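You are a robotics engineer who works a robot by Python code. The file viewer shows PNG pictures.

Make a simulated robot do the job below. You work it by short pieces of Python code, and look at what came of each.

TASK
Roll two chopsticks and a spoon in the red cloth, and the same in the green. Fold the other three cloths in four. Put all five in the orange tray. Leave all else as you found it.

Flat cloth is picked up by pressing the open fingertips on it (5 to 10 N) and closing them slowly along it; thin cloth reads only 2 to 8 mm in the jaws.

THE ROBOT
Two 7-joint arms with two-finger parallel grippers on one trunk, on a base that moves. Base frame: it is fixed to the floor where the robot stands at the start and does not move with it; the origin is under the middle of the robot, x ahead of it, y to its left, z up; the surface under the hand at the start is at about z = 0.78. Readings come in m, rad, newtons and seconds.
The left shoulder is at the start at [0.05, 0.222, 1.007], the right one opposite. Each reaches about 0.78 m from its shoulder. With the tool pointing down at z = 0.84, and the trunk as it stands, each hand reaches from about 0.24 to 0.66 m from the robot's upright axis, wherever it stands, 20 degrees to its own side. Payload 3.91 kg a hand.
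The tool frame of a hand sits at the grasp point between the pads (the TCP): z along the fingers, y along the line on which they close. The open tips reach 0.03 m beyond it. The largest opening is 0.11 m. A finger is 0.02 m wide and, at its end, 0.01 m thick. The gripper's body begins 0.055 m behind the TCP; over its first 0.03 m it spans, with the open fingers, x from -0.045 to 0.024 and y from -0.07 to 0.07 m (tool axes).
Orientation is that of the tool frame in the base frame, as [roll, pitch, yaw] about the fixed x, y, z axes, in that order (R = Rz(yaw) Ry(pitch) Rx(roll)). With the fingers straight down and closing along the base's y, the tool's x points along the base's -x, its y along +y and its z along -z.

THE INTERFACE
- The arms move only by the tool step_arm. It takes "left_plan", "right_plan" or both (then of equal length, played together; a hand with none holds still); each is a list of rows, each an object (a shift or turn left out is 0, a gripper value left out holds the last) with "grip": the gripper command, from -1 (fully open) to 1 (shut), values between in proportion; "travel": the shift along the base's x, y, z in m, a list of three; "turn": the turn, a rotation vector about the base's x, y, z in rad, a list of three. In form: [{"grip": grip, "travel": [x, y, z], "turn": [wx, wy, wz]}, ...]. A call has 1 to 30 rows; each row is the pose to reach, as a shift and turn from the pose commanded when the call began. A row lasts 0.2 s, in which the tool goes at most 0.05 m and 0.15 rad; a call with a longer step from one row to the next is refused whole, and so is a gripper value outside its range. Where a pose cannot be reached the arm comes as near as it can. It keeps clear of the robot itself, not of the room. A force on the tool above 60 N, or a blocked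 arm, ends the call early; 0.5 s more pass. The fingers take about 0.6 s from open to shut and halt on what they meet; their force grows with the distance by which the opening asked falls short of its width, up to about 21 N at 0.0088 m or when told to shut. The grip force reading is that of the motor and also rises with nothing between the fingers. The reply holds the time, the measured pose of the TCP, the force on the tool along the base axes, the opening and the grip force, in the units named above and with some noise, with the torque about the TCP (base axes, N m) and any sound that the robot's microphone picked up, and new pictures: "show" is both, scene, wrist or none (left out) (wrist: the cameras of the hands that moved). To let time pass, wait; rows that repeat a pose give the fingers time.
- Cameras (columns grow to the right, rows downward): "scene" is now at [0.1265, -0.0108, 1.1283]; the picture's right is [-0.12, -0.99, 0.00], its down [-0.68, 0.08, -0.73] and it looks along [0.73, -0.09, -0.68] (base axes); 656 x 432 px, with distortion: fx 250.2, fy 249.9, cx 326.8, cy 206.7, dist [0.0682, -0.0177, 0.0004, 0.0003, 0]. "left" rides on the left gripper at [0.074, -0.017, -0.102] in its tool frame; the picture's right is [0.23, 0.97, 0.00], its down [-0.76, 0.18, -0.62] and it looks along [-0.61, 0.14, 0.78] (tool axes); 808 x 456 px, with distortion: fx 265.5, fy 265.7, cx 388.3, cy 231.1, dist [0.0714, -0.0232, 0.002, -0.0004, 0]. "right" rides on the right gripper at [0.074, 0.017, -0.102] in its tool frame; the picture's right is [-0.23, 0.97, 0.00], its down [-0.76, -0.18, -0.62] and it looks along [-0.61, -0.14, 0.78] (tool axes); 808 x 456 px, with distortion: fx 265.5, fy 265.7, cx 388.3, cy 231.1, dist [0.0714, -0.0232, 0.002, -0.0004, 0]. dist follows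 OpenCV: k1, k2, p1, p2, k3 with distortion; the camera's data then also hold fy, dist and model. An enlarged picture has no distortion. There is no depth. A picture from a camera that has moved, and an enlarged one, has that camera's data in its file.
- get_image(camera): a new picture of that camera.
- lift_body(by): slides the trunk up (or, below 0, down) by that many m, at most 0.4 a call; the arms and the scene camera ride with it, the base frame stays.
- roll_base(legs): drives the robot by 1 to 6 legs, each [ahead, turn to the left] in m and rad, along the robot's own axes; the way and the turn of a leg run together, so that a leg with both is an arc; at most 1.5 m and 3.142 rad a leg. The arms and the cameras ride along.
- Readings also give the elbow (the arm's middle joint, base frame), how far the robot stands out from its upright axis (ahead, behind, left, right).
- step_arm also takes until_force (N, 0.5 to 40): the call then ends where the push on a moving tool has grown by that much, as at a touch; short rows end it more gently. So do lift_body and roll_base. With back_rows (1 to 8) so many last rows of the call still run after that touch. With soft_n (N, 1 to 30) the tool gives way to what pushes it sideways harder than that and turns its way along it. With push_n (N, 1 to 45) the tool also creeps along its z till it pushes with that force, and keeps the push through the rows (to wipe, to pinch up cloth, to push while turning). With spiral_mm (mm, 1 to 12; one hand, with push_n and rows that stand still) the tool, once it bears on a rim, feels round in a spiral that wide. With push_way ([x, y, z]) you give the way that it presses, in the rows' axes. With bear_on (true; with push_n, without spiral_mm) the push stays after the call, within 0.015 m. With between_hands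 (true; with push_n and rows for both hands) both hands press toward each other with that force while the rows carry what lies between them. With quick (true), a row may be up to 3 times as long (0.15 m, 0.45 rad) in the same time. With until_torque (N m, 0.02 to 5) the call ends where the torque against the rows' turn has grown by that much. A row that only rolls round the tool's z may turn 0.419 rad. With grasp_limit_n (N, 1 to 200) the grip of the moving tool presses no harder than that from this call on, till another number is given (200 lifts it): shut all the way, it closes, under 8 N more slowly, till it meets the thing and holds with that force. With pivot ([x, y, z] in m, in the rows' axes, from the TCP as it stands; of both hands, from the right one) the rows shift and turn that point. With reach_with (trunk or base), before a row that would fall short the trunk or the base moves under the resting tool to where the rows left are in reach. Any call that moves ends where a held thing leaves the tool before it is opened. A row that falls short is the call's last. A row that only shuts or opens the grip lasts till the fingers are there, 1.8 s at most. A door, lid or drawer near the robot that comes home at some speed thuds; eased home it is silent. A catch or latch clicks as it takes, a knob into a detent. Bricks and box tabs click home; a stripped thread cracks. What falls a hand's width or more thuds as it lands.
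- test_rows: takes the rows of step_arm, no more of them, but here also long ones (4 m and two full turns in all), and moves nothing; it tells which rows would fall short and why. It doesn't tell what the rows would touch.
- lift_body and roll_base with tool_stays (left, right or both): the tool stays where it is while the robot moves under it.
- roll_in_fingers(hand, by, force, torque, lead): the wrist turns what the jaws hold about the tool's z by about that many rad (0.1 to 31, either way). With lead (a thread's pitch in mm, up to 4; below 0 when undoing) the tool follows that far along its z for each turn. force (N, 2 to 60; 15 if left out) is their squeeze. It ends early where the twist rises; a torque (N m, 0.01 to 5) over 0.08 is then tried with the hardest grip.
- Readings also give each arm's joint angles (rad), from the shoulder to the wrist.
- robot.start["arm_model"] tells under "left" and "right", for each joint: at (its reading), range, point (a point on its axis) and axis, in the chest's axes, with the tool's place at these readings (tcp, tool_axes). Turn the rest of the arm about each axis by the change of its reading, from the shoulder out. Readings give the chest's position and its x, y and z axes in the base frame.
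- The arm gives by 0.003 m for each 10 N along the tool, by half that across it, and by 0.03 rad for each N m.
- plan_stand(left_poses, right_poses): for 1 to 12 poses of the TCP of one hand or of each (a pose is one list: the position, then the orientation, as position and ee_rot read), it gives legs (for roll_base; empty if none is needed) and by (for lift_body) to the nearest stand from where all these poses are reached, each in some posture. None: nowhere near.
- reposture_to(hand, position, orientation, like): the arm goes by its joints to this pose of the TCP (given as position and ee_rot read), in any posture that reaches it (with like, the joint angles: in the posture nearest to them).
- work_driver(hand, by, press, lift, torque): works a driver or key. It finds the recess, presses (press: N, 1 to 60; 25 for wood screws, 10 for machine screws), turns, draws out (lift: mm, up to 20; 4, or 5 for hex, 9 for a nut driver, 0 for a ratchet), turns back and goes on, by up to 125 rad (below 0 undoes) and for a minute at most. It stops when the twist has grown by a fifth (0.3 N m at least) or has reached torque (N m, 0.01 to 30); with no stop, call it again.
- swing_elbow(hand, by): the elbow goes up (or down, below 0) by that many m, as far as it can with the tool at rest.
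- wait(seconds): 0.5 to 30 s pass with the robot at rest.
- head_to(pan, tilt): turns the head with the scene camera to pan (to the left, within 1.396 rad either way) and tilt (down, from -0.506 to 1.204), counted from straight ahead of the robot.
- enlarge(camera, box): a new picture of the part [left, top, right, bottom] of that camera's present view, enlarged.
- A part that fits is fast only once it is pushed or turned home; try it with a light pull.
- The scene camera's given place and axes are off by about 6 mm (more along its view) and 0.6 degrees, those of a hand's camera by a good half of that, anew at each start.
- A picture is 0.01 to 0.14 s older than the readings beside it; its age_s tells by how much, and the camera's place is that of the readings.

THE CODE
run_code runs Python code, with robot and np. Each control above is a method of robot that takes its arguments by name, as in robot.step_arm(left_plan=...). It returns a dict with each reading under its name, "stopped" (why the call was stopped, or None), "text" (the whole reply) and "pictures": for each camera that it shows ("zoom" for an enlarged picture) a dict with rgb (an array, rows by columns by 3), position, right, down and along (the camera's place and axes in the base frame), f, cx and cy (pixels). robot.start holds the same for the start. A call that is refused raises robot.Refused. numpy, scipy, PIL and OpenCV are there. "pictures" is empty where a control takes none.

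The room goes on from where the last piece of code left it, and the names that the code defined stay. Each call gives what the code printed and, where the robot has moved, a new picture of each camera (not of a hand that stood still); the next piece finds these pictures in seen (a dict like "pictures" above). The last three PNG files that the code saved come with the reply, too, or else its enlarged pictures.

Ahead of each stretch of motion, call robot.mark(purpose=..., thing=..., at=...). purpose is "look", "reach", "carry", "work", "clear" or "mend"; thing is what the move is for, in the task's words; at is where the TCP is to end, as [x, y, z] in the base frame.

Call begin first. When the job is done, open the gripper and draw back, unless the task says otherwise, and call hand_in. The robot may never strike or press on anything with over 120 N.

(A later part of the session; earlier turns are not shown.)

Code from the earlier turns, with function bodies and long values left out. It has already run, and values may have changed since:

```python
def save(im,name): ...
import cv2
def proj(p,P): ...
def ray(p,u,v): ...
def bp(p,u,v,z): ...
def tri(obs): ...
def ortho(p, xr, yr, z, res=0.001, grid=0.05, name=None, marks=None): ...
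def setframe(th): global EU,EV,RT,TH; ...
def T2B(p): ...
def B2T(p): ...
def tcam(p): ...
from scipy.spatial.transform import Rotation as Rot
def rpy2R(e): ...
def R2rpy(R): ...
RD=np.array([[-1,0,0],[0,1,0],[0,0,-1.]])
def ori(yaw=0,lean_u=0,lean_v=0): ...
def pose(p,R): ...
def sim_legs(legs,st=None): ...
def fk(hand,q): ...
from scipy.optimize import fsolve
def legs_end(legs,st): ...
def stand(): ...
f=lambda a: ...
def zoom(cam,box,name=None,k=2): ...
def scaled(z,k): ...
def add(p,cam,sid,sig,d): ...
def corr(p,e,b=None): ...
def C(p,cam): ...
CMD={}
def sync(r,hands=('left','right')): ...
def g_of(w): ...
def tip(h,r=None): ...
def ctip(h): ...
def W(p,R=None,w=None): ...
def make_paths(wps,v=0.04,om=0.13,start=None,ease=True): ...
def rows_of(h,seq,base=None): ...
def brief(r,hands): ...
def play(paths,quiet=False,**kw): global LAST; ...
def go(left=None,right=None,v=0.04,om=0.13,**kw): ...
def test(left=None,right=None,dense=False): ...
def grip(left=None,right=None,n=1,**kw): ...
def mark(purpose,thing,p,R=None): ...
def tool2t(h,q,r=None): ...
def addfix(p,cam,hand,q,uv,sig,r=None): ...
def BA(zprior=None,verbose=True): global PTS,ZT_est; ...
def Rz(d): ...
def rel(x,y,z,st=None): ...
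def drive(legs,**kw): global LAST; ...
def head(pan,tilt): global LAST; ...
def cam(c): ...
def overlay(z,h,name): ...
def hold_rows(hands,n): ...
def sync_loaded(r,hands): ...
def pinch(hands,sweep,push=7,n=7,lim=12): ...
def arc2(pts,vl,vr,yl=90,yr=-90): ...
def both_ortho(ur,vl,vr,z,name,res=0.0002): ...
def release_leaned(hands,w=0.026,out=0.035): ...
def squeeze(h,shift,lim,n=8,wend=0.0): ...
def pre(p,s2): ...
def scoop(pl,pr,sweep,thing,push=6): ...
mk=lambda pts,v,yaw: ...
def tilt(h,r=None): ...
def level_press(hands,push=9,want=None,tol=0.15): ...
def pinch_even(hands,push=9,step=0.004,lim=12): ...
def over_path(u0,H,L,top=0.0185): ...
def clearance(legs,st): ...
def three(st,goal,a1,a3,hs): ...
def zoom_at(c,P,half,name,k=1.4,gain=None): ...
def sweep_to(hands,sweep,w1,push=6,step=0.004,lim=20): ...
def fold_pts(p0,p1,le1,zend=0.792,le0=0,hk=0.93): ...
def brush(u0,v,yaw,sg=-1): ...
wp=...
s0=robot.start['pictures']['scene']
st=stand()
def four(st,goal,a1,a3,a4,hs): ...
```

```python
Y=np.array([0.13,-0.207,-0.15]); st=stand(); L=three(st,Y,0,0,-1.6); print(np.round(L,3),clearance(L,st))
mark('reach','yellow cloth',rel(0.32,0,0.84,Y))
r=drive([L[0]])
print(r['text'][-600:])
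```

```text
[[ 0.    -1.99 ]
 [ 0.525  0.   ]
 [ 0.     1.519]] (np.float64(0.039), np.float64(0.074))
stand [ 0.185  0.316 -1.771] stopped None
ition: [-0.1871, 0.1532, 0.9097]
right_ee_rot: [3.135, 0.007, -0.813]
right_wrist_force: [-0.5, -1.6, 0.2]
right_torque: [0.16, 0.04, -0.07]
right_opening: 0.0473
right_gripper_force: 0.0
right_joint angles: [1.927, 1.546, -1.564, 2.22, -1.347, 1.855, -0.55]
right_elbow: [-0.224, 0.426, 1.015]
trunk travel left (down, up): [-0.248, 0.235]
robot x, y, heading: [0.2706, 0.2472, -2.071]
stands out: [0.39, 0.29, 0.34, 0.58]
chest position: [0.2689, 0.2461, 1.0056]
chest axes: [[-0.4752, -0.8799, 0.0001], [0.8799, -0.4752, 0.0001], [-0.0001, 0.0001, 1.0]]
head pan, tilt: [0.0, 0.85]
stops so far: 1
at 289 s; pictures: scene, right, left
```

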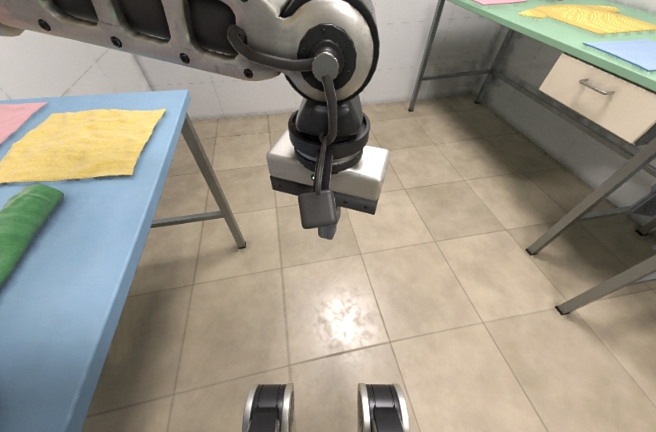

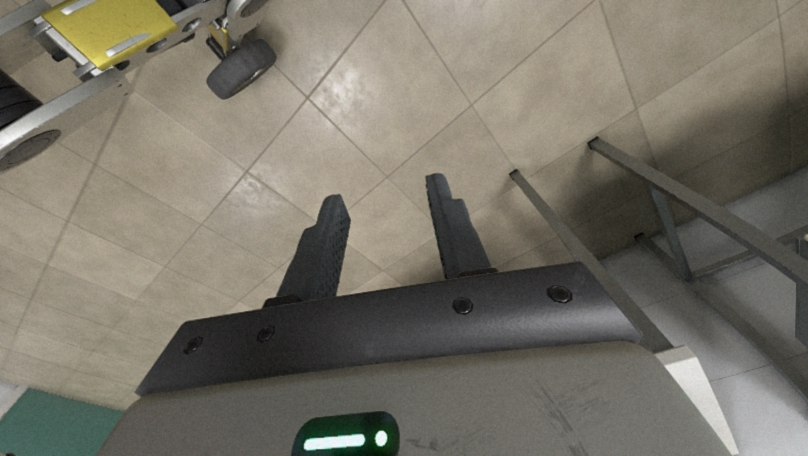

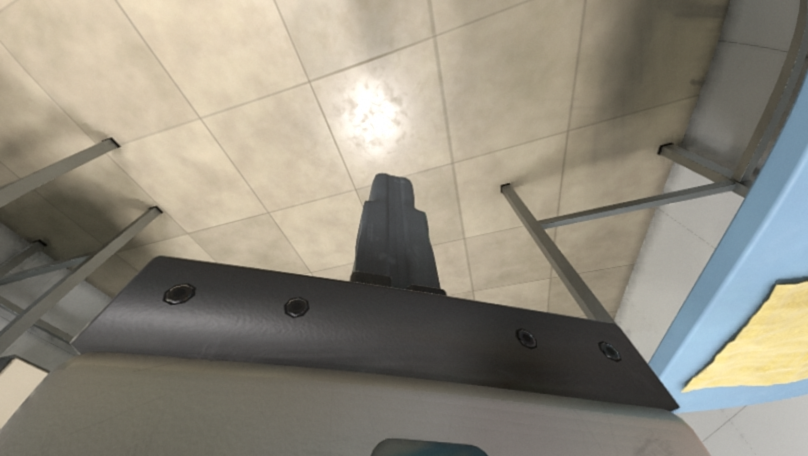

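```python
s=cam('scene')
for px in ((529,253),(562,312),(411,111),(241,248)): print(px,bp(s,*px,0.0).round(3))
for px in ((445,0),(656,85)): print(px,bp(s,*px,0.78).round(3))
st=stand()
for a1 in (0.2,0.3):
    L=three(st,Y,a1,0,-1.6); print(np.round(L,3),clearance(L,st))
def two(st,goal):
    f=lambda x:[[x[0],x[1]],[0,goal[2]-st[2]-x[1]]]
    x=fsolve(lambda x:(legs_end(f(x),st)-goal)[:2],[0.5,0.1]); return f(x)
L=two(st,Y); print(np.round(L,3),clearance(L,st),sim_legs(L))
```

```text
(529, 253) [-0.963 -0.275  0.   ]
(562, 312) [-0.89  -0.002  0.   ]
(411, 111) [-0.979 -1.72   0.   ]
(241, 248) [ 0.449 -0.575  0.   ]
(445, 0) [-0.861 -1.497  0.78 ]
(656, 85) [-0.905 -0.369  0.78 ]
[[0.2   0.117]
 [0.326 0.   ]
 [0.    1.504]] (np.float64(0.055), np.float64(0.074))
[[0.3   0.132]
 [0.227 0.   ]
 [0.    1.489]] (np.float64(0.055), np.float64(0.074))
[[0.527 0.189]
 [0.    1.432]] (np.float64(0.055), np.float64(0.074)) [(np.float64(0.13), np.float64(-0.207), np.float64(-1.582)), (np.float64(0.13), np.float64(-0.207), np.float64(-0.15))]
at 289 s; pictures: none, as the robot has not moved
```

```python
r=drive([L[0],[0,1.40]])
s=cam('scene'); im=ortho(s,(0.38,1.04),(-0.66,-0.15),0.781,0.0006,0.05,'o.png')
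```

```text
stand [ 0.131 -0.195 -0.144] stopped None
at 295 s; pictures: scene, right, left, o.png
```

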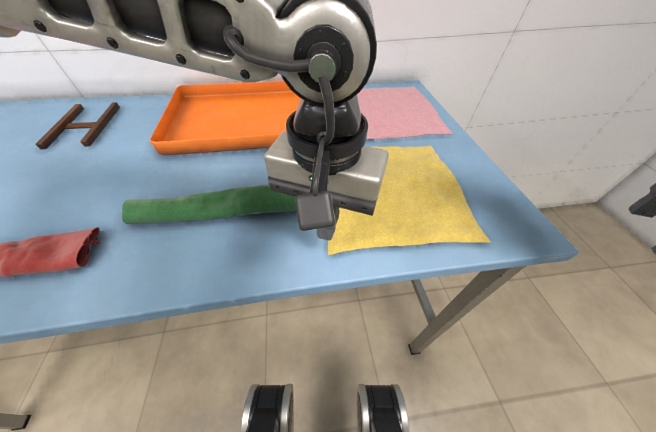

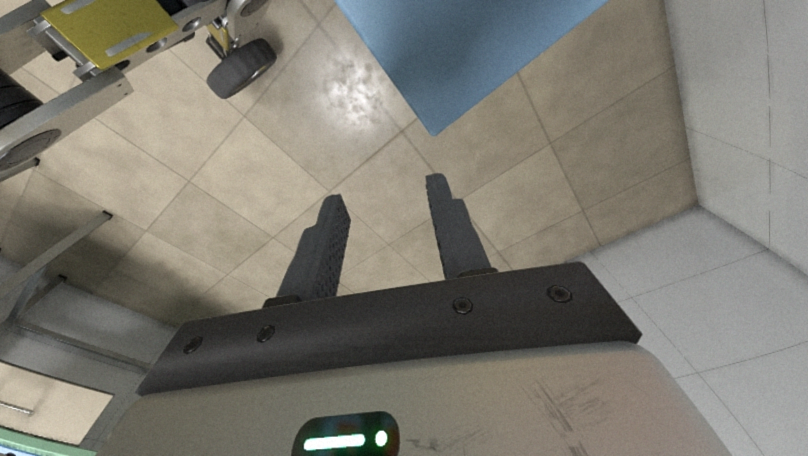

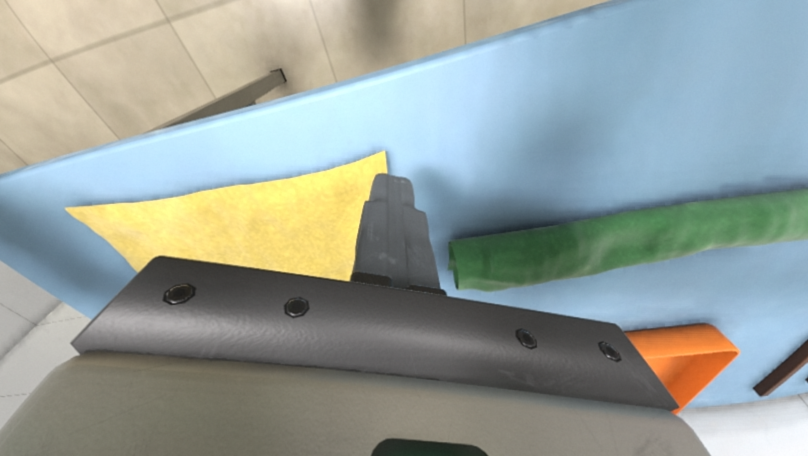

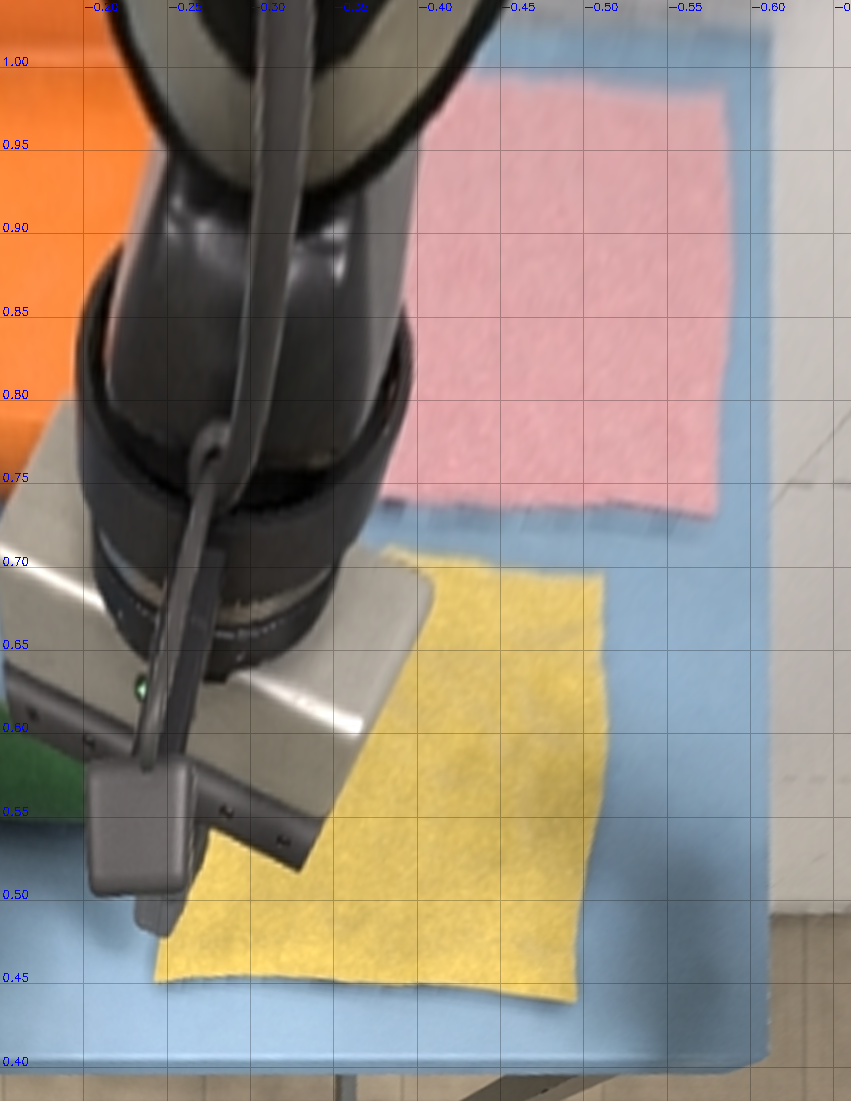

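```python
yl,yr=87,-93
PL=np.array([0.686,-0.283,0.812]);PR=np.array([0.676,-0.491,0.812])
wl=[W([0.58,-0.255,0.875],ori(35),0.03),W(PL+[-0.012,0,0.03],ori(yl-5),0.046),W(PL,ori(yl,-0.7),0.046)]
wr=[W([0.54,-0.56,0.88],ori(-105),0.046),W(PR+[-0.012,-0.005,0.03],ori(yr),0.046),W(PR,ori(yr,-0.7),0.046)]
print(tip('left'),tip('right'))
fl=fold_pts(PL[:2]+[-0.02,0],[0.487,-0.268],42,0.794); fr=fold_pts(PR[:2]+[-0.02,0],[0.477,-0.476],42,0.794)
ok=test(left=wl+[W(p,ori(yl,le)) for p,le in fl],right=wr+[W(p,ori(yr,le)) for p,le in fr])
```

```text
[ 0.45102965 -0.24106052  0.83920028] [ 0.3762672  -0.58908367  0.8796012 ]
right hand would fall short: row 9, 10 (row 9: joint 4 at its end (1 is at the shoulder); short by 0.037 m and 0.035 rad; the last pose is in reach with the trunk moved by 0.1 m; with reach_with the robot looks for a place from which the rows are in reach)
at 295 s; pictures: scene
```

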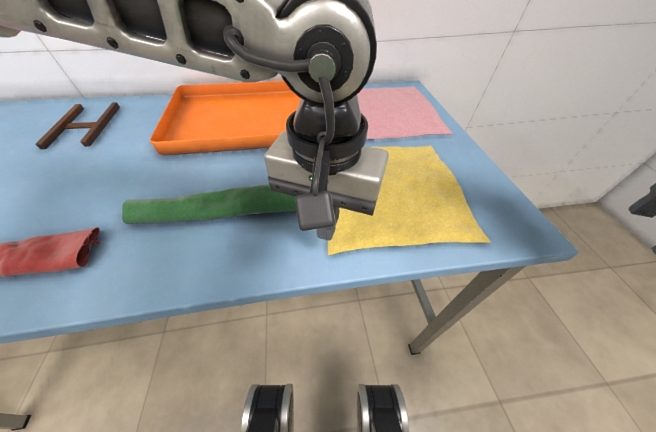

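```python
def shifted(l,dz): return [W(p+np.array([0,0,dz]),R,w) for p,R,w in l]
def full(P,f,yaw,w):
    e=f[-1][0]; R=ori(yaw,f[-1][1]); zt=(RT.T@R)[:,2]
    return w+[W([P[0],P[1],0.781])]+[W(p,ori(yaw,le)) for p,le in f]+[W(e+[0.006,0,0.006]-zt*0.035)]+brush(e[0],e[1],yaw)
for dz in (0.08,0.10,0.12):
    print(dz); test(left=shifted(full(PL,fl,yl,wl),-dz),right=shifted(full(PR,fr,yr,wr),-dz))
```

```text
0.08
right hand would fall short: row 12, 13 (row 12: joint 4, 5 at its end (1 is at the shoulder); short by 0.027 m and 0.0 rad; another posture of the arm reaches the last pose; with reach_with the robot looks for a place from which the rows are in reach)
0.1
right hand would fall short: row 12 (row 12: joint 4 at its end (1 is at the shoulder); short by 0.014 m and 0.0 rad; another posture of the arm reaches the last pose; with reach_with the robot looks for a place from which the rows are in reach)
0.12
right hand would fall short: row 11 (row 11: joint 5 at its end (1 is at the shoulder); short by 0.008 m and 0.0 rad; another posture of the arm reaches the last pose; with reach_with the robot looks for a place from which the rows are in reach)
at 295 s; pictures: scene
```

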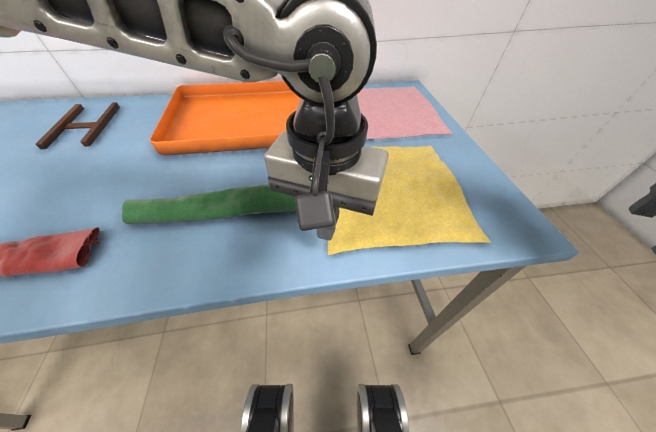

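```python
LE=37
fl=fold_pts(PL[:2]+[-0.02,0],[0.487,-0.268],LE,0.794); fr=fold_pts(PR[:2]+[-0.02,0],[0.477,-0.476],LE,0.794)
def full(P,f,yaw,w):
    e=f[-1][0]
    return w+[W([P[0],P[1],0.781])]+[W(p,ori(yaw,le)) for p,le in f]+[W(e+[0.008,0,0.006]),W(e+[-0.016,0,0.016],ori(yaw,30)),W(e+[-0.02,0,0.003],ori(yaw,24)),W(e+[-0.036,0,-0.003],ori(yaw,14)),W(e+[-0.066,0,-0.005],ori(yaw,4)),W(e+[-0.07,0,0.03],ori(yaw,0))]
for dz in (0.10,0.11):
    print(dz); test(left=shifted(full(PL,fl,yl,wl),-dz),right=shifted(full(PR,fr,yr,wr),-dz))
```

```text
0.1
every row is in reach
0.11
every row is in reach
at 295 s; pictures: scene
```

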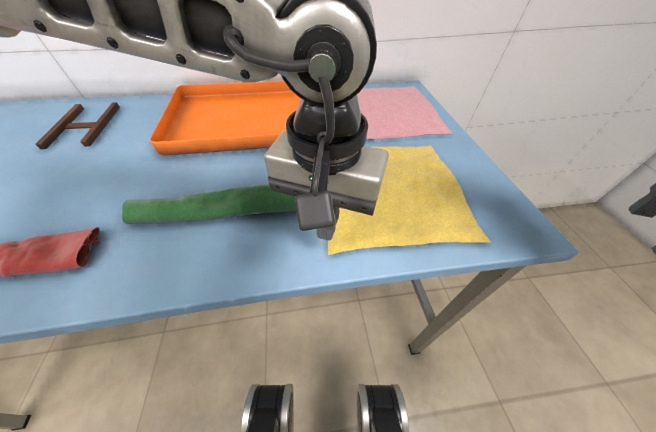

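```python
mark('reach','yellow cloth',PR,ori(yr))
r=robot.lift_body(by=0.10); LAST=r; sync(r); print(tip('left'),tip('right'),r['chest position'])
wl=[W([0.60,-0.265,0.895],ori(42),0.035),W(PL+[-0.010,0,0.025],ori(yl-4),0.046),W(PL,ori(yl,-0.7),0.046)]
wr=[W([0.57,-0.535,0.91],ori(-103),0.046),W(PR+[-0.010,-0.004,0.025],ori(yr),0.046),W(PR,ori(yr,-0.7),0.046)]
if test(left=wl,right=wr):
    r=go(left=wl,right=wr,v=[0.045,0.04,0.025])
    both_ortho((0.64,0.76),(-0.33,-0.23),(-0.54,-0.44),0.781,'o.png')
```

```text
[ 0.45096106 -0.24110348  0.93840017] [ 0.37632357 -0.58919265  0.97850139] [0.0708, -0.2228, 1.1056]
every row is in reach
left tip [ 0.6854 -0.2826  0.812 ] F [-0.3 -0.6  1.5] open 0.0462 gf 0.0 q [ 1.57 -0.12 -1.98  0.67 -1.24  1.33 -0.73]
right tip [ 0.676  -0.4909  0.8129] F [1.4 1.6 0.7] open 0.0473 gf 0.1 q [ 1.48  0.46 -1.68  0.96 -1.55  1.42 -1.16]
  | left joints allow a turn about the tool's z of: [2.269, -3.84] / right joints allow a turn about the tool's z of: [4.189, -1.745]
at 301 s; pictures: scene, right, left, o.png
```

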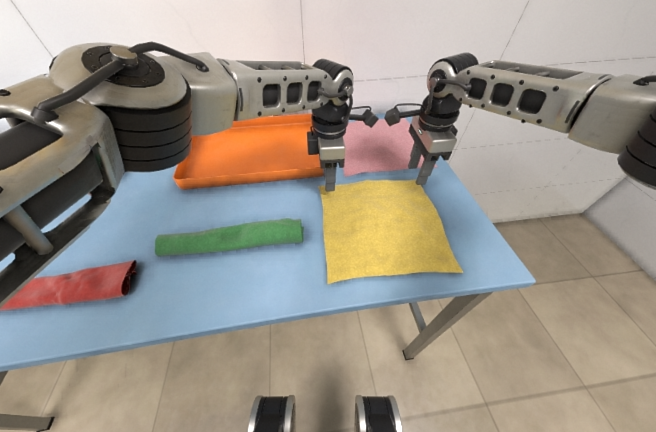

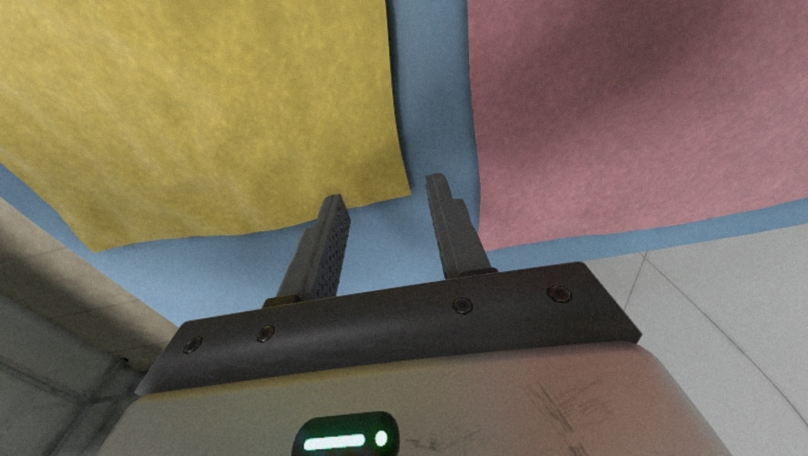

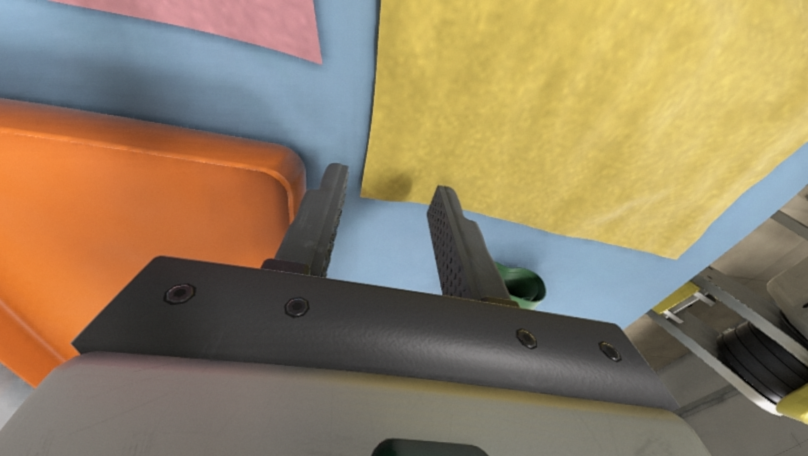

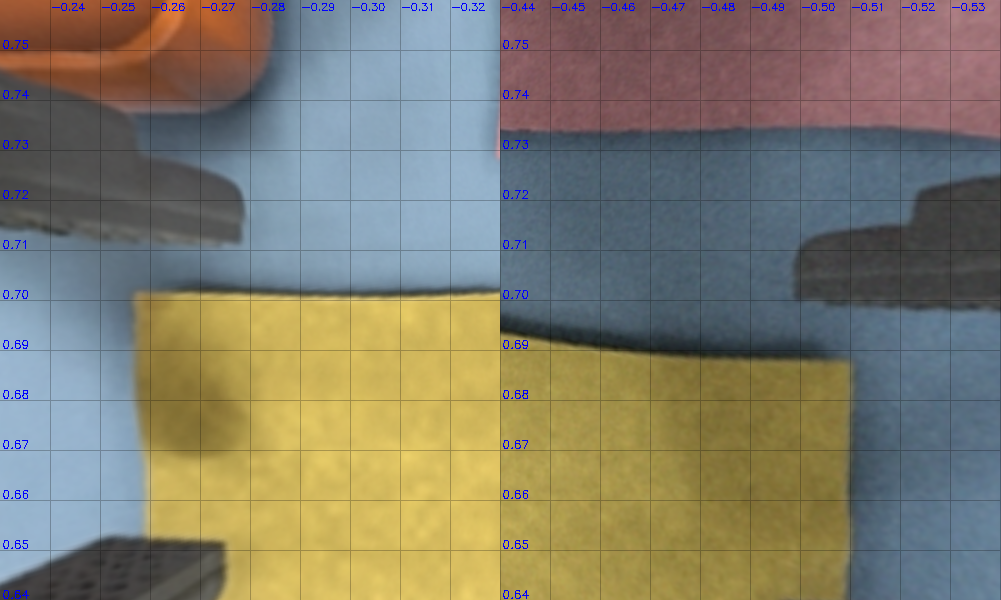

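```python
a=cam('left');b=cam('right');s=cam('scene')
print('NL',bp(a,676,259,0.782).round(3),bp(s,328,283,0.782).round(3),'NR',bp(b,95,251,0.782).round(3),bp(s,463,273,0.782).round(3))
pl=[0.6815,-0.278,0.782];pr=[0.6683,-0.489,0.7815]
r=go(left=[W(np.array(pl)+[0,0,0.010]),W(pl)],right=[W(np.array(pr)+[0,0,0.010]),W(pr)],v=[0.015,0.008],quiet=True)
mark('work','yellow cloth',pr,ori(yr))
H=['left','right']
r=play(hold_rows(H,4),push_n=6); sync_loaded(r,H); print(tilt('left'),tilt('right'))
d=[-np.cos(np.radians(3)),np.sin(np.radians(3)),0]
r=sweep_to(H,d,0.022)
```

```text
NL [ 0.447 -0.243  0.782] [ 0.451 -0.244  0.782] NR [ 0.43  -0.492  0.782] [ 0.437 -0.492  0.782]
left tip [ 0.6814 -0.2777  0.781 ] F [ 0.9 -0.6  6.9] open 0.0462 gf 0.4 q [ 1.51 -0.11 -2.    0.68 -1.27  1.27 -0.72]
right tip [ 0.6681 -0.4887  0.7808] F [-1.2 -0.4  5.4] open 0.0473 gf 1.0 q [ 1.43  0.46 -1.69  0.97 -1.57  1.36 -1.14]
  | left joints allow a turn about the tool's z of: [2.269, -3.84] / right joints allow a turn about the tool's z of: [4.014, -1.745]
[-0.37  0.13] [-0.79 -0.13]
left tip [ 0.6703 -0.2769  0.7811] F [ 2.4 -1.   6.8] open 0.0213 gf 0.1 q [ 1.54 -0.07 -2.    0.8  -1.28  1.25 -0.65]
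right tip [ 0.657  -0.4876  0.781 ] F [ 2.2 -0.6  6.4] open 0.021 gf 0.0 q [ 1.43  0.51 -1.69  1.07 -1.59  1.35 -1.1 ]
  | left joints allow a turn about the tool's z of: [2.269, -3.665] / right joints allow a turn about the tool's z of: [4.014, -1.92]
at 305 s; pictures: scene, right, left
```

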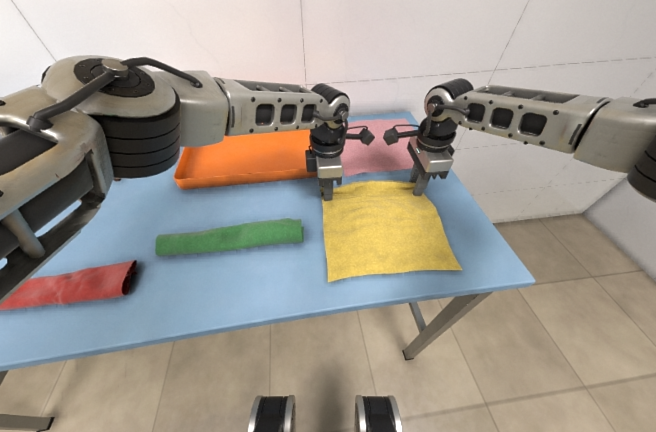

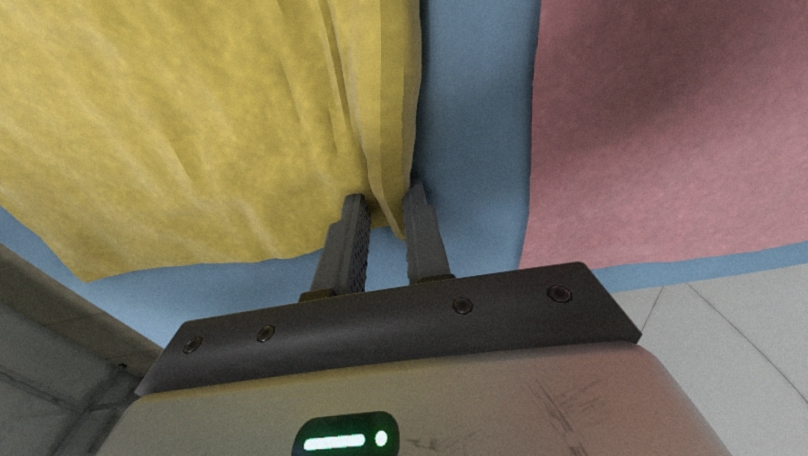

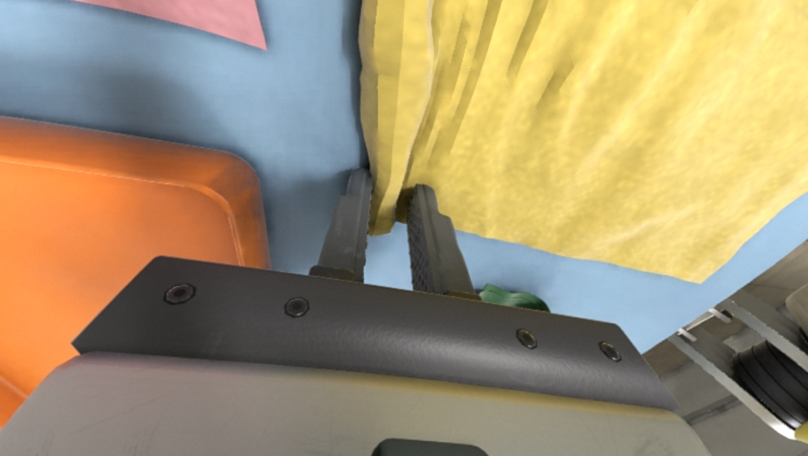

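```python
r=sweep_to(H,d,0.0,lim=14)
a=cam('left');b=cam('right')
pl0=ctip('left');pr0=ctip('right'); print(pl0,pr0)
fl=fold_pts(pl0[:2],[0.485,-0.266],LE,0.793); fr=fold_pts(pr0[:2],[0.473,-0.476],LE,0.793)
wl=[W(p,ori(yl,le)) for p,le in fl]; wr=[W(p,ori(yr,le)) for p,le in fr]
for w in wl: print(w[0].round(3))
if min(r['left_opening'],r['right_opening'])>0.0008 and test(left=wl,right=wr):
    mark('work','yellow cloth',wr[-1][0],wr[-1][1])
    r=go(left=wl,right=wr,v=[0.02,0.03,0.035,0.035,0.03,0.025,0.015])
    s=cam('scene'); im=ortho(s,(0.38,0.76),(-0.58,-0.18),0.783,0.0005,0.02,'o.png')
```

```text
left tip [ 0.6613 -0.2767  0.7812] F [ 1.5 -1.3  5.6] open 0.0022 gf 13.1 q [ 1.55 -0.04 -2.    0.87 -1.29  1.23 -0.6 ]
right tip [ 0.648  -0.4866  0.7811] F [3.5 0.5 6.1] open 0.0022 gf 12.2 q [ 1.43  0.54 -1.7   1.14 -1.6   1.35 -1.06]
  | left joints allow a turn about the tool's z of: [2.269, -3.665] / right joints allow a turn about the tool's z of: [4.014, -1.92]
[ 0.66130584 -0.2767187   0.77952071] [ 0.6480412  -0.48661209  0.77927071]
[ 0.657 -0.276  0.804]
[ 0.635 -0.275  0.841]
[ 0.596 -0.273  0.862]
[ 0.551 -0.27   0.862]
[ 0.512 -0.268  0.841]
[ 0.492 -0.266  0.811]
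[ 0.485 -0.266  0.793]
every row is in reach
left tip [ 0.4839 -0.2659  0.7914] F [0.3 0.2 2.9] open 0.0022 gf 12.5 q [ 1.75 -0.17 -2.18  2.01 -2.15  1.4   0.88]
right tip [ 0.4713 -0.477   0.79  ] F [1.  1.1 0.3] open 0.0022 gf 12.8 q [ 1.21  1.29 -1.85  2.43 -2.79  1.04 -0.14]
  | left joints allow a turn about the tool's z of: [1.745, -2.793] / right joints allow a turn about the tool's z of: [3.316, -3.142]
at 310 s; pictures: scene, right, left, o.png
```

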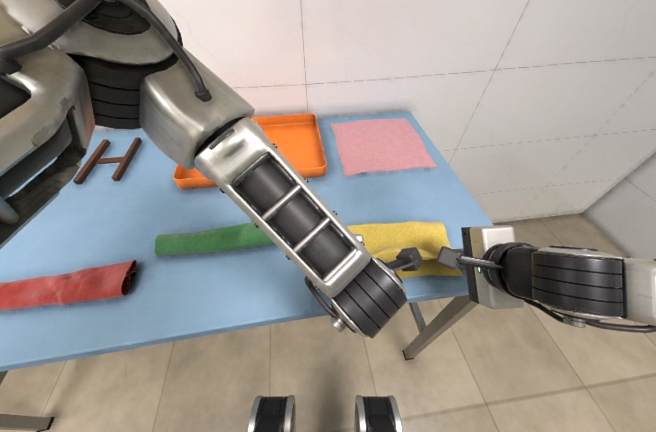

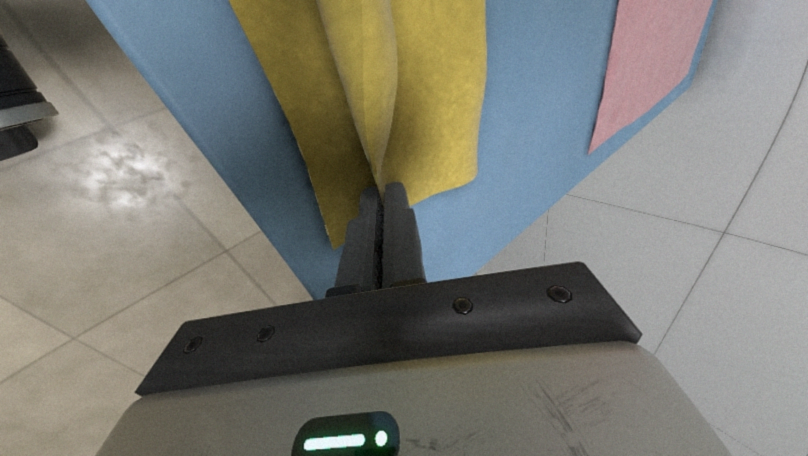

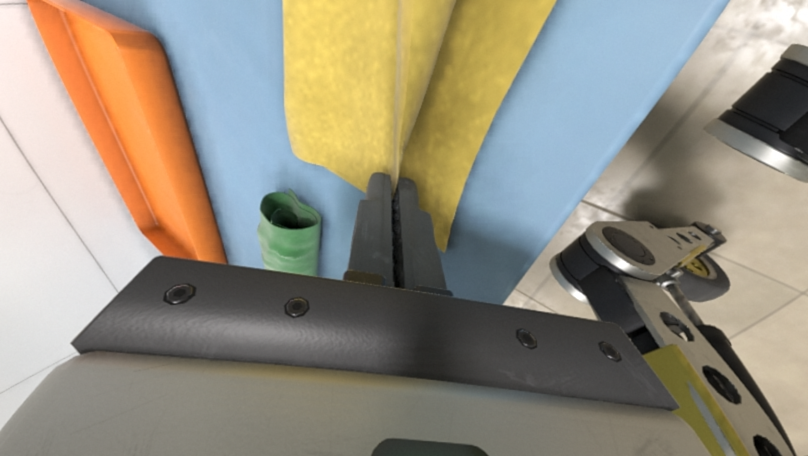

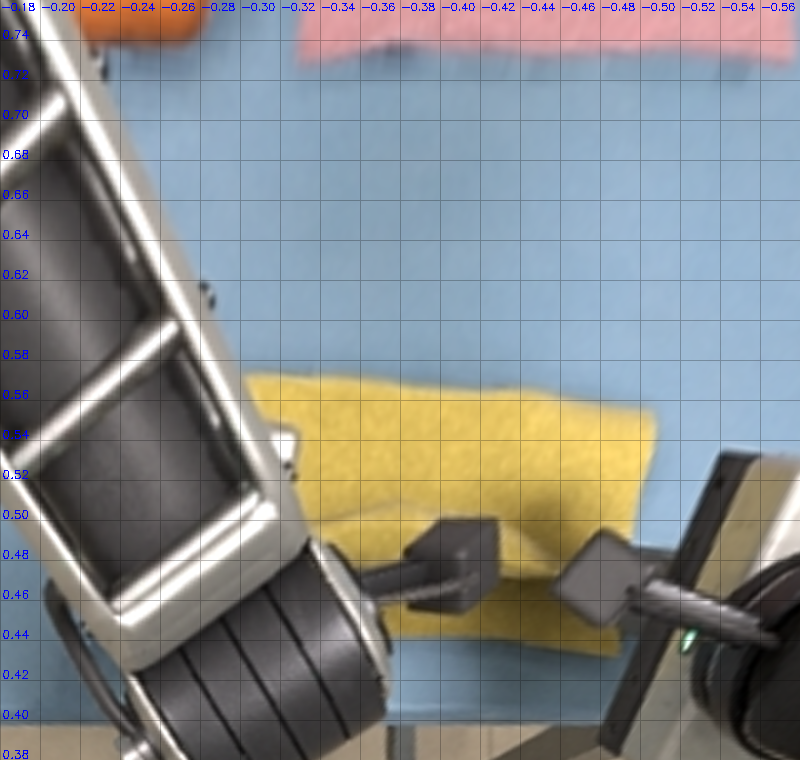

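```python
def rel_wps(h,yaw,sg=-1,w=0.028):
    R=RT.T@CMD[h][1]; y=R[:,1]*np.sign(R[2,1]); p=ctip(h); p1=p+y*(w-0.002)/2*0.85
    return [W(p1,None,w),W(p1+[sg*0.026,0,0.010],ori(yaw,-sg*30))]
wl=rel_wps('left',yl); wr=rel_wps('right',yr); print(wl[-1][0],wr[-1][0])
if test(left=wl,right=wr):
    mark('clear','yellow cloth',wr[-1][0],wr[-1][1])
    r=go(left=wl,right=wr,v=[0.008,0.015])
    za=zoom_at('left',[0.48,-0.29,0.79],100,None or 'za.png'); zb=zoom_at('right',[0.47,-0.45,0.79],100,'zb.png',gain=0.7)
```

```text
[ 0.46781283 -0.26657831  0.80964094] [ 0.45581283 -0.47657831  0.80964094]
every row is in reach
left tip [ 0.4664 -0.267   0.808 ] F [ 0.3 -0.5  0.2] open 0.028 gf 0.0 q [ 1.78 -0.1  -2.09  2.05 -2.03  1.36  0.79]
right tip [ 0.4543 -0.4777  0.8078] F [ 0.6 -0.6  0.6] open 0.0277 gf 0.0 q [ 1.3   1.32 -1.8   2.47 -2.52  1.11 -0.27]
  | left joints allow a turn about the tool's z of: [2.793, -2.793] / right joints allow a turn about the tool's z of: [3.316, -2.967]
at 311 s; pictures: scene, right, left, za.png, zb.png
```

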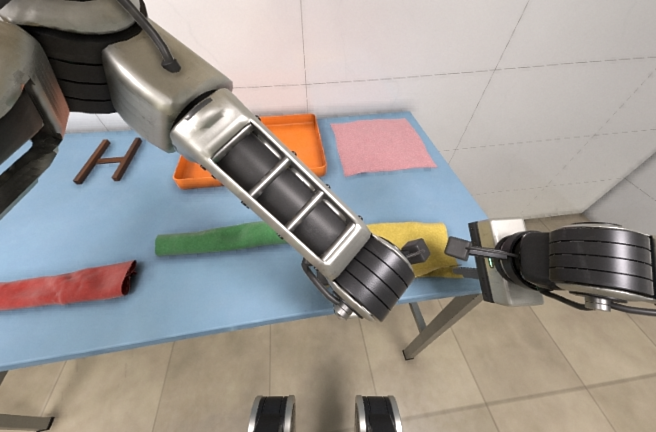

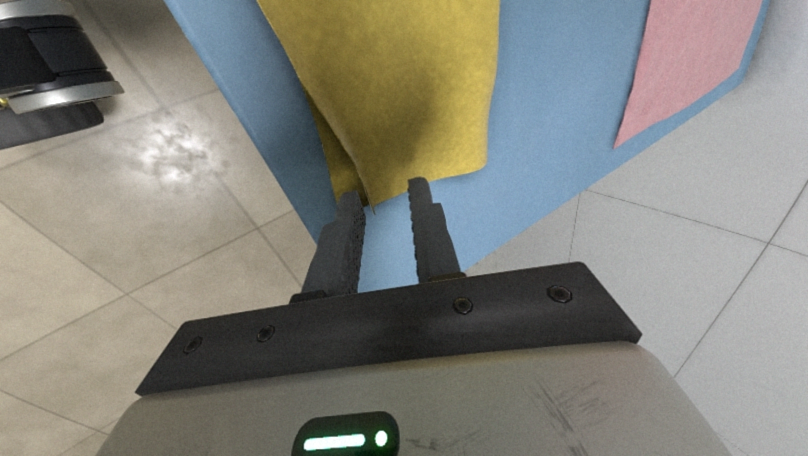

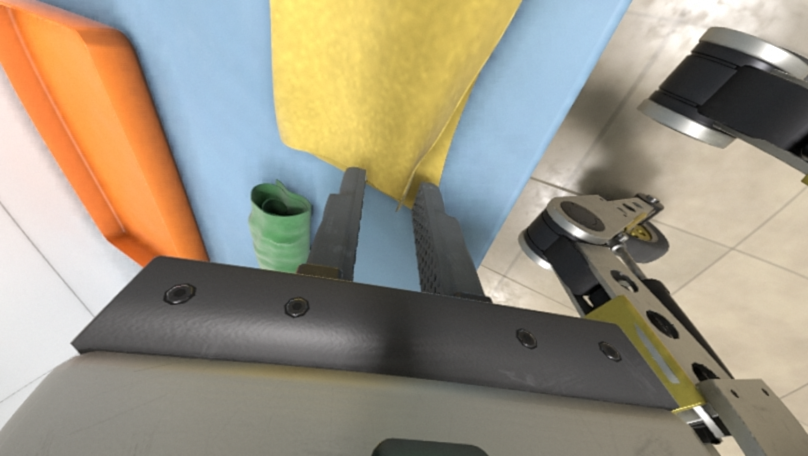

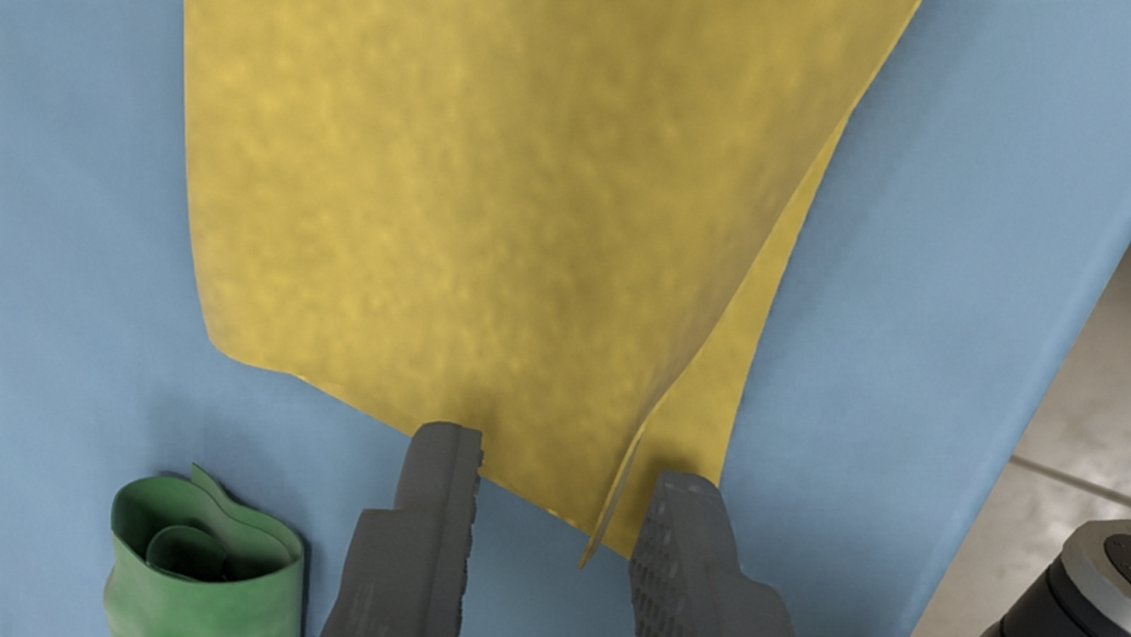

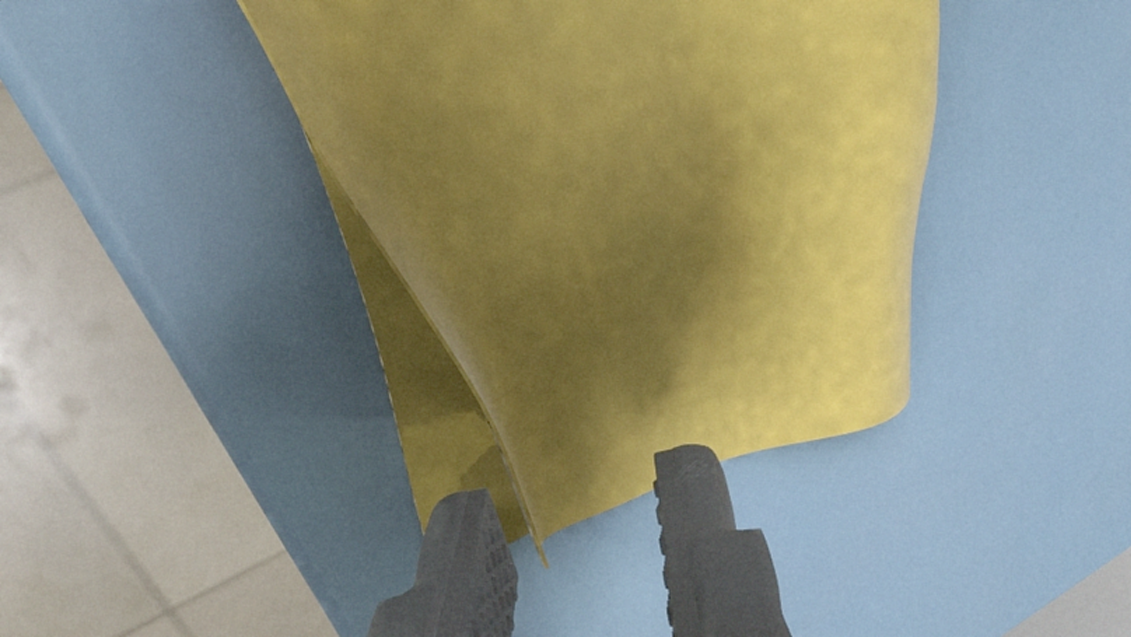

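```python
def brush2(p,yaw,sg=-1,z=0.7855):
    u,v=p[0],p[1]
    return [W([u+sg*0.003,v,0.797],ori(yaw,-sg*15)),W([u+sg*0.015,v,z+0.002],ori(yaw,-sg*4)),W([u+sg*0.027,v,z],ori(yaw,sg*2)),W([u+sg*0.043,v,z],ori(yaw,sg*2)),W([u+sg*0.048,v,0.822],ori(yaw,0))]
wl=brush2(ctip('left'),yl); wr=brush2(ctip('right'),yr,z=0.786)
wl2=[W([0.43,-0.17,0.87],ori(80)),W([0.47,0.0,0.89],ori(80)),W([0.50,0.12,0.89],ori(80))]
wr2=[W([0.43,-0.485,0.845],ori(-65),0.04),W([0.475,-0.482,0.84],ori(-22),0.048),W([0.492,-0.478,0.815],ori(-3,0,1.9),0.048)]
if test(left=wl+wl2,right=wr+wr2):
    mark('work','yellow cloth',wr[3][0],wr[3][1])
    r=go(left=wl,right=wr,v=[0.015,0.012,0.012,0.012,0.03],quiet=True)
    mark('reach','yellow cloth',wr2[-1][0],wr2[-1][1])
    r=go(left=wl2,right=wr2,v=0.045)
    s=cam('scene'); im=ortho(s,(0.38,0.62),(-0.56,-0.20),0.783,0.0004,0.02,'o.png')
    im=ortho(cam('right'),(0.41,0.59),(-0.55,-0.40),0.782,0.00025,0.01,'o2.png')
```

```text
every row is in reach
left tip [0.4987 0.1201 0.8885] F [ 0.3  0.6 -0.3] open 0.028 gf 0.0 q [ 1.99  1.55 -1.98  2.2  -1.56  1.58 -0.96]
right tip [ 0.4909 -0.4792  0.812 ] F [ 1.7 -1.2  0.4] open 0.0479 gf 0.1 q [ 1.53  1.   -1.77  1.98 -1.67  1.34 -2.25]
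  | left joints allow a turn about the tool's z of: [1.92, -3.84] / right joints allow a turn about the tool's z of: [5.236, -0.698]
at 317 s; pictures: scene, right, left, o.png, o2.png
```

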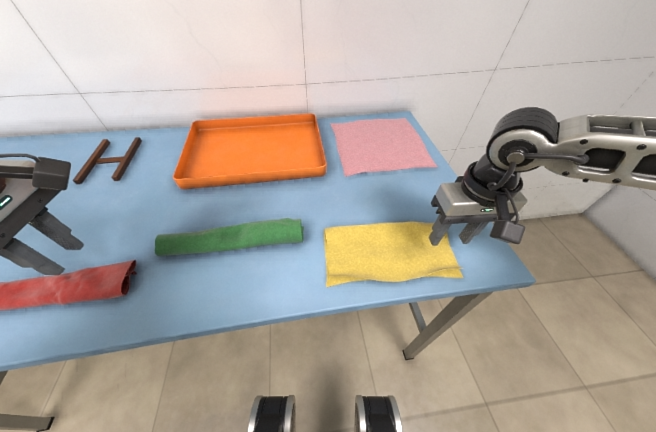

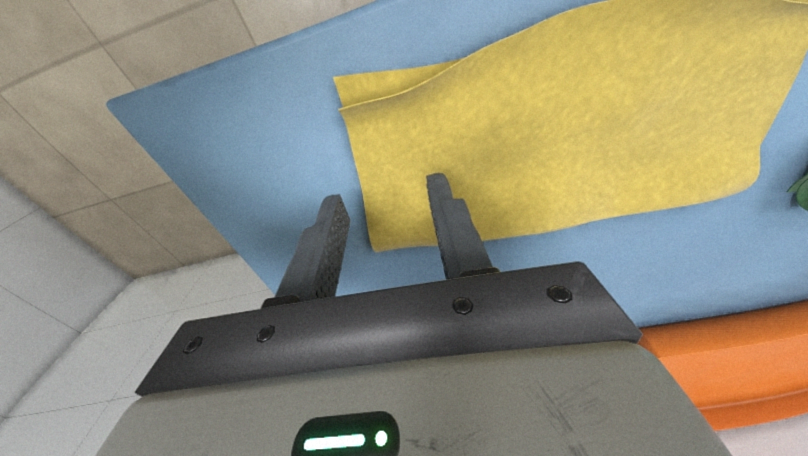

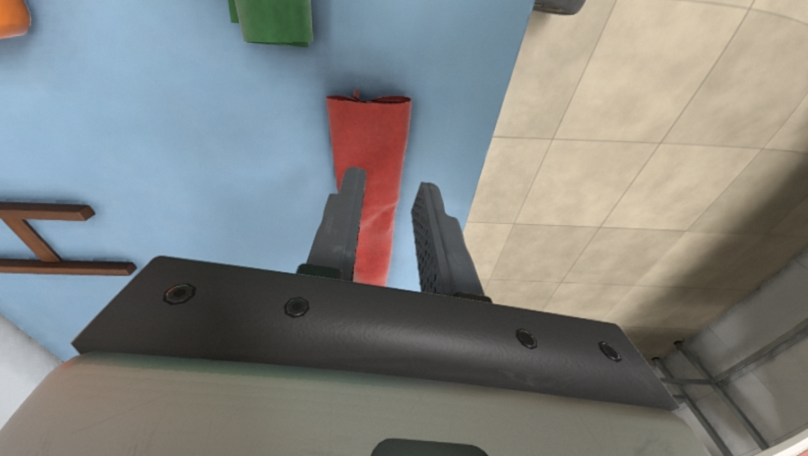

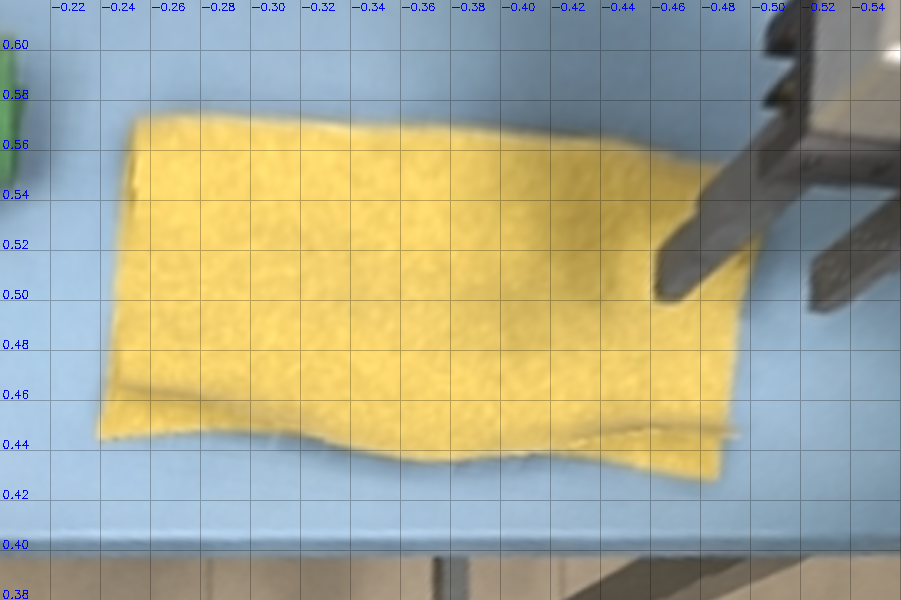

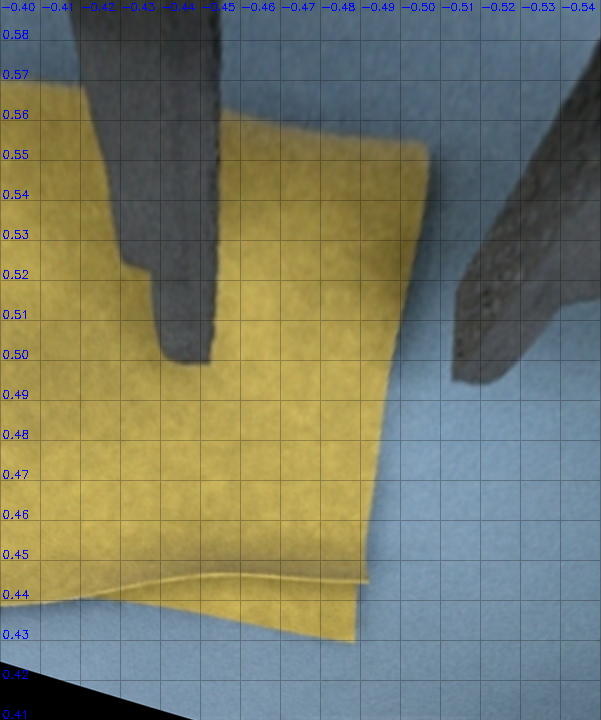

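```python
y2=-6
def oriv(yaw,lean): return RT@Rot.from_euler('z',yaw,degrees=True).as_matrix()@Rot.from_euler('x',lean,degrees=True).as_matrix()@RD
pr=np.array([0.487,-0.4752,0.7835])
fr=fold_pts([0.489,-0.455],[0.502,-0.279],-42,0.795)
print(tilt('right'),ctip('right'),tip('right'))
if test(right=[W(pr,oriv(y2,1.9))]+[W(p,oriv(y2,le)) for p,le in fr]+[W([0.45,-0.235,0.80]),W([0.45,-0.235,0.84],oriv(y2,-30))]):
    r=go(right=[W(pr+[0,0,0.012],oriv(y2,1.9)),W(pr+[0,0,0.0015])],v=[0.015,0.008],quiet=True)
    mark('work','yellow cloth',pr,oriv(y2,1.9))
    H=['right']
    r=play(hold_rows(H,4),push_n=6.5); sync_loaded(r,H); print(tilt('right'))
    d=[np.sin(np.radians(6)),np.cos(np.radians(6)),0]
    r=sweep_to(H,d,0.022)
    zb=zoom_at('right',[0.487,-0.465,0.785],70,'zb.png',gain=0.7)
```

```text
[0.19 1.57] [ 0.492 -0.478  0.815] [ 0.49087279 -0.47918241  0.81201148]
every row is in reach
right tip [ 0.4856 -0.4765  0.7808] F [-0.2 -1.7  6. ] open 0.0479 gf 0.1 q [ 1.46  0.99 -1.8   1.97 -1.74  1.28 -2.18]
  | right joints allow a turn about the tool's z of: [5.236, -0.698]
[0.04 1.53]
right tip [ 0.4877 -0.4638  0.7811] F [ 1.7 -1.4  8.4] open 0.0216 gf 0.1 q [ 1.46  0.96 -1.8   1.98 -1.75  1.28 -2.13]
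  | right joints allow a turn about the tool's z of: [5.236, -0.873]
at 321 s; pictures: scene, right, zb.png
```

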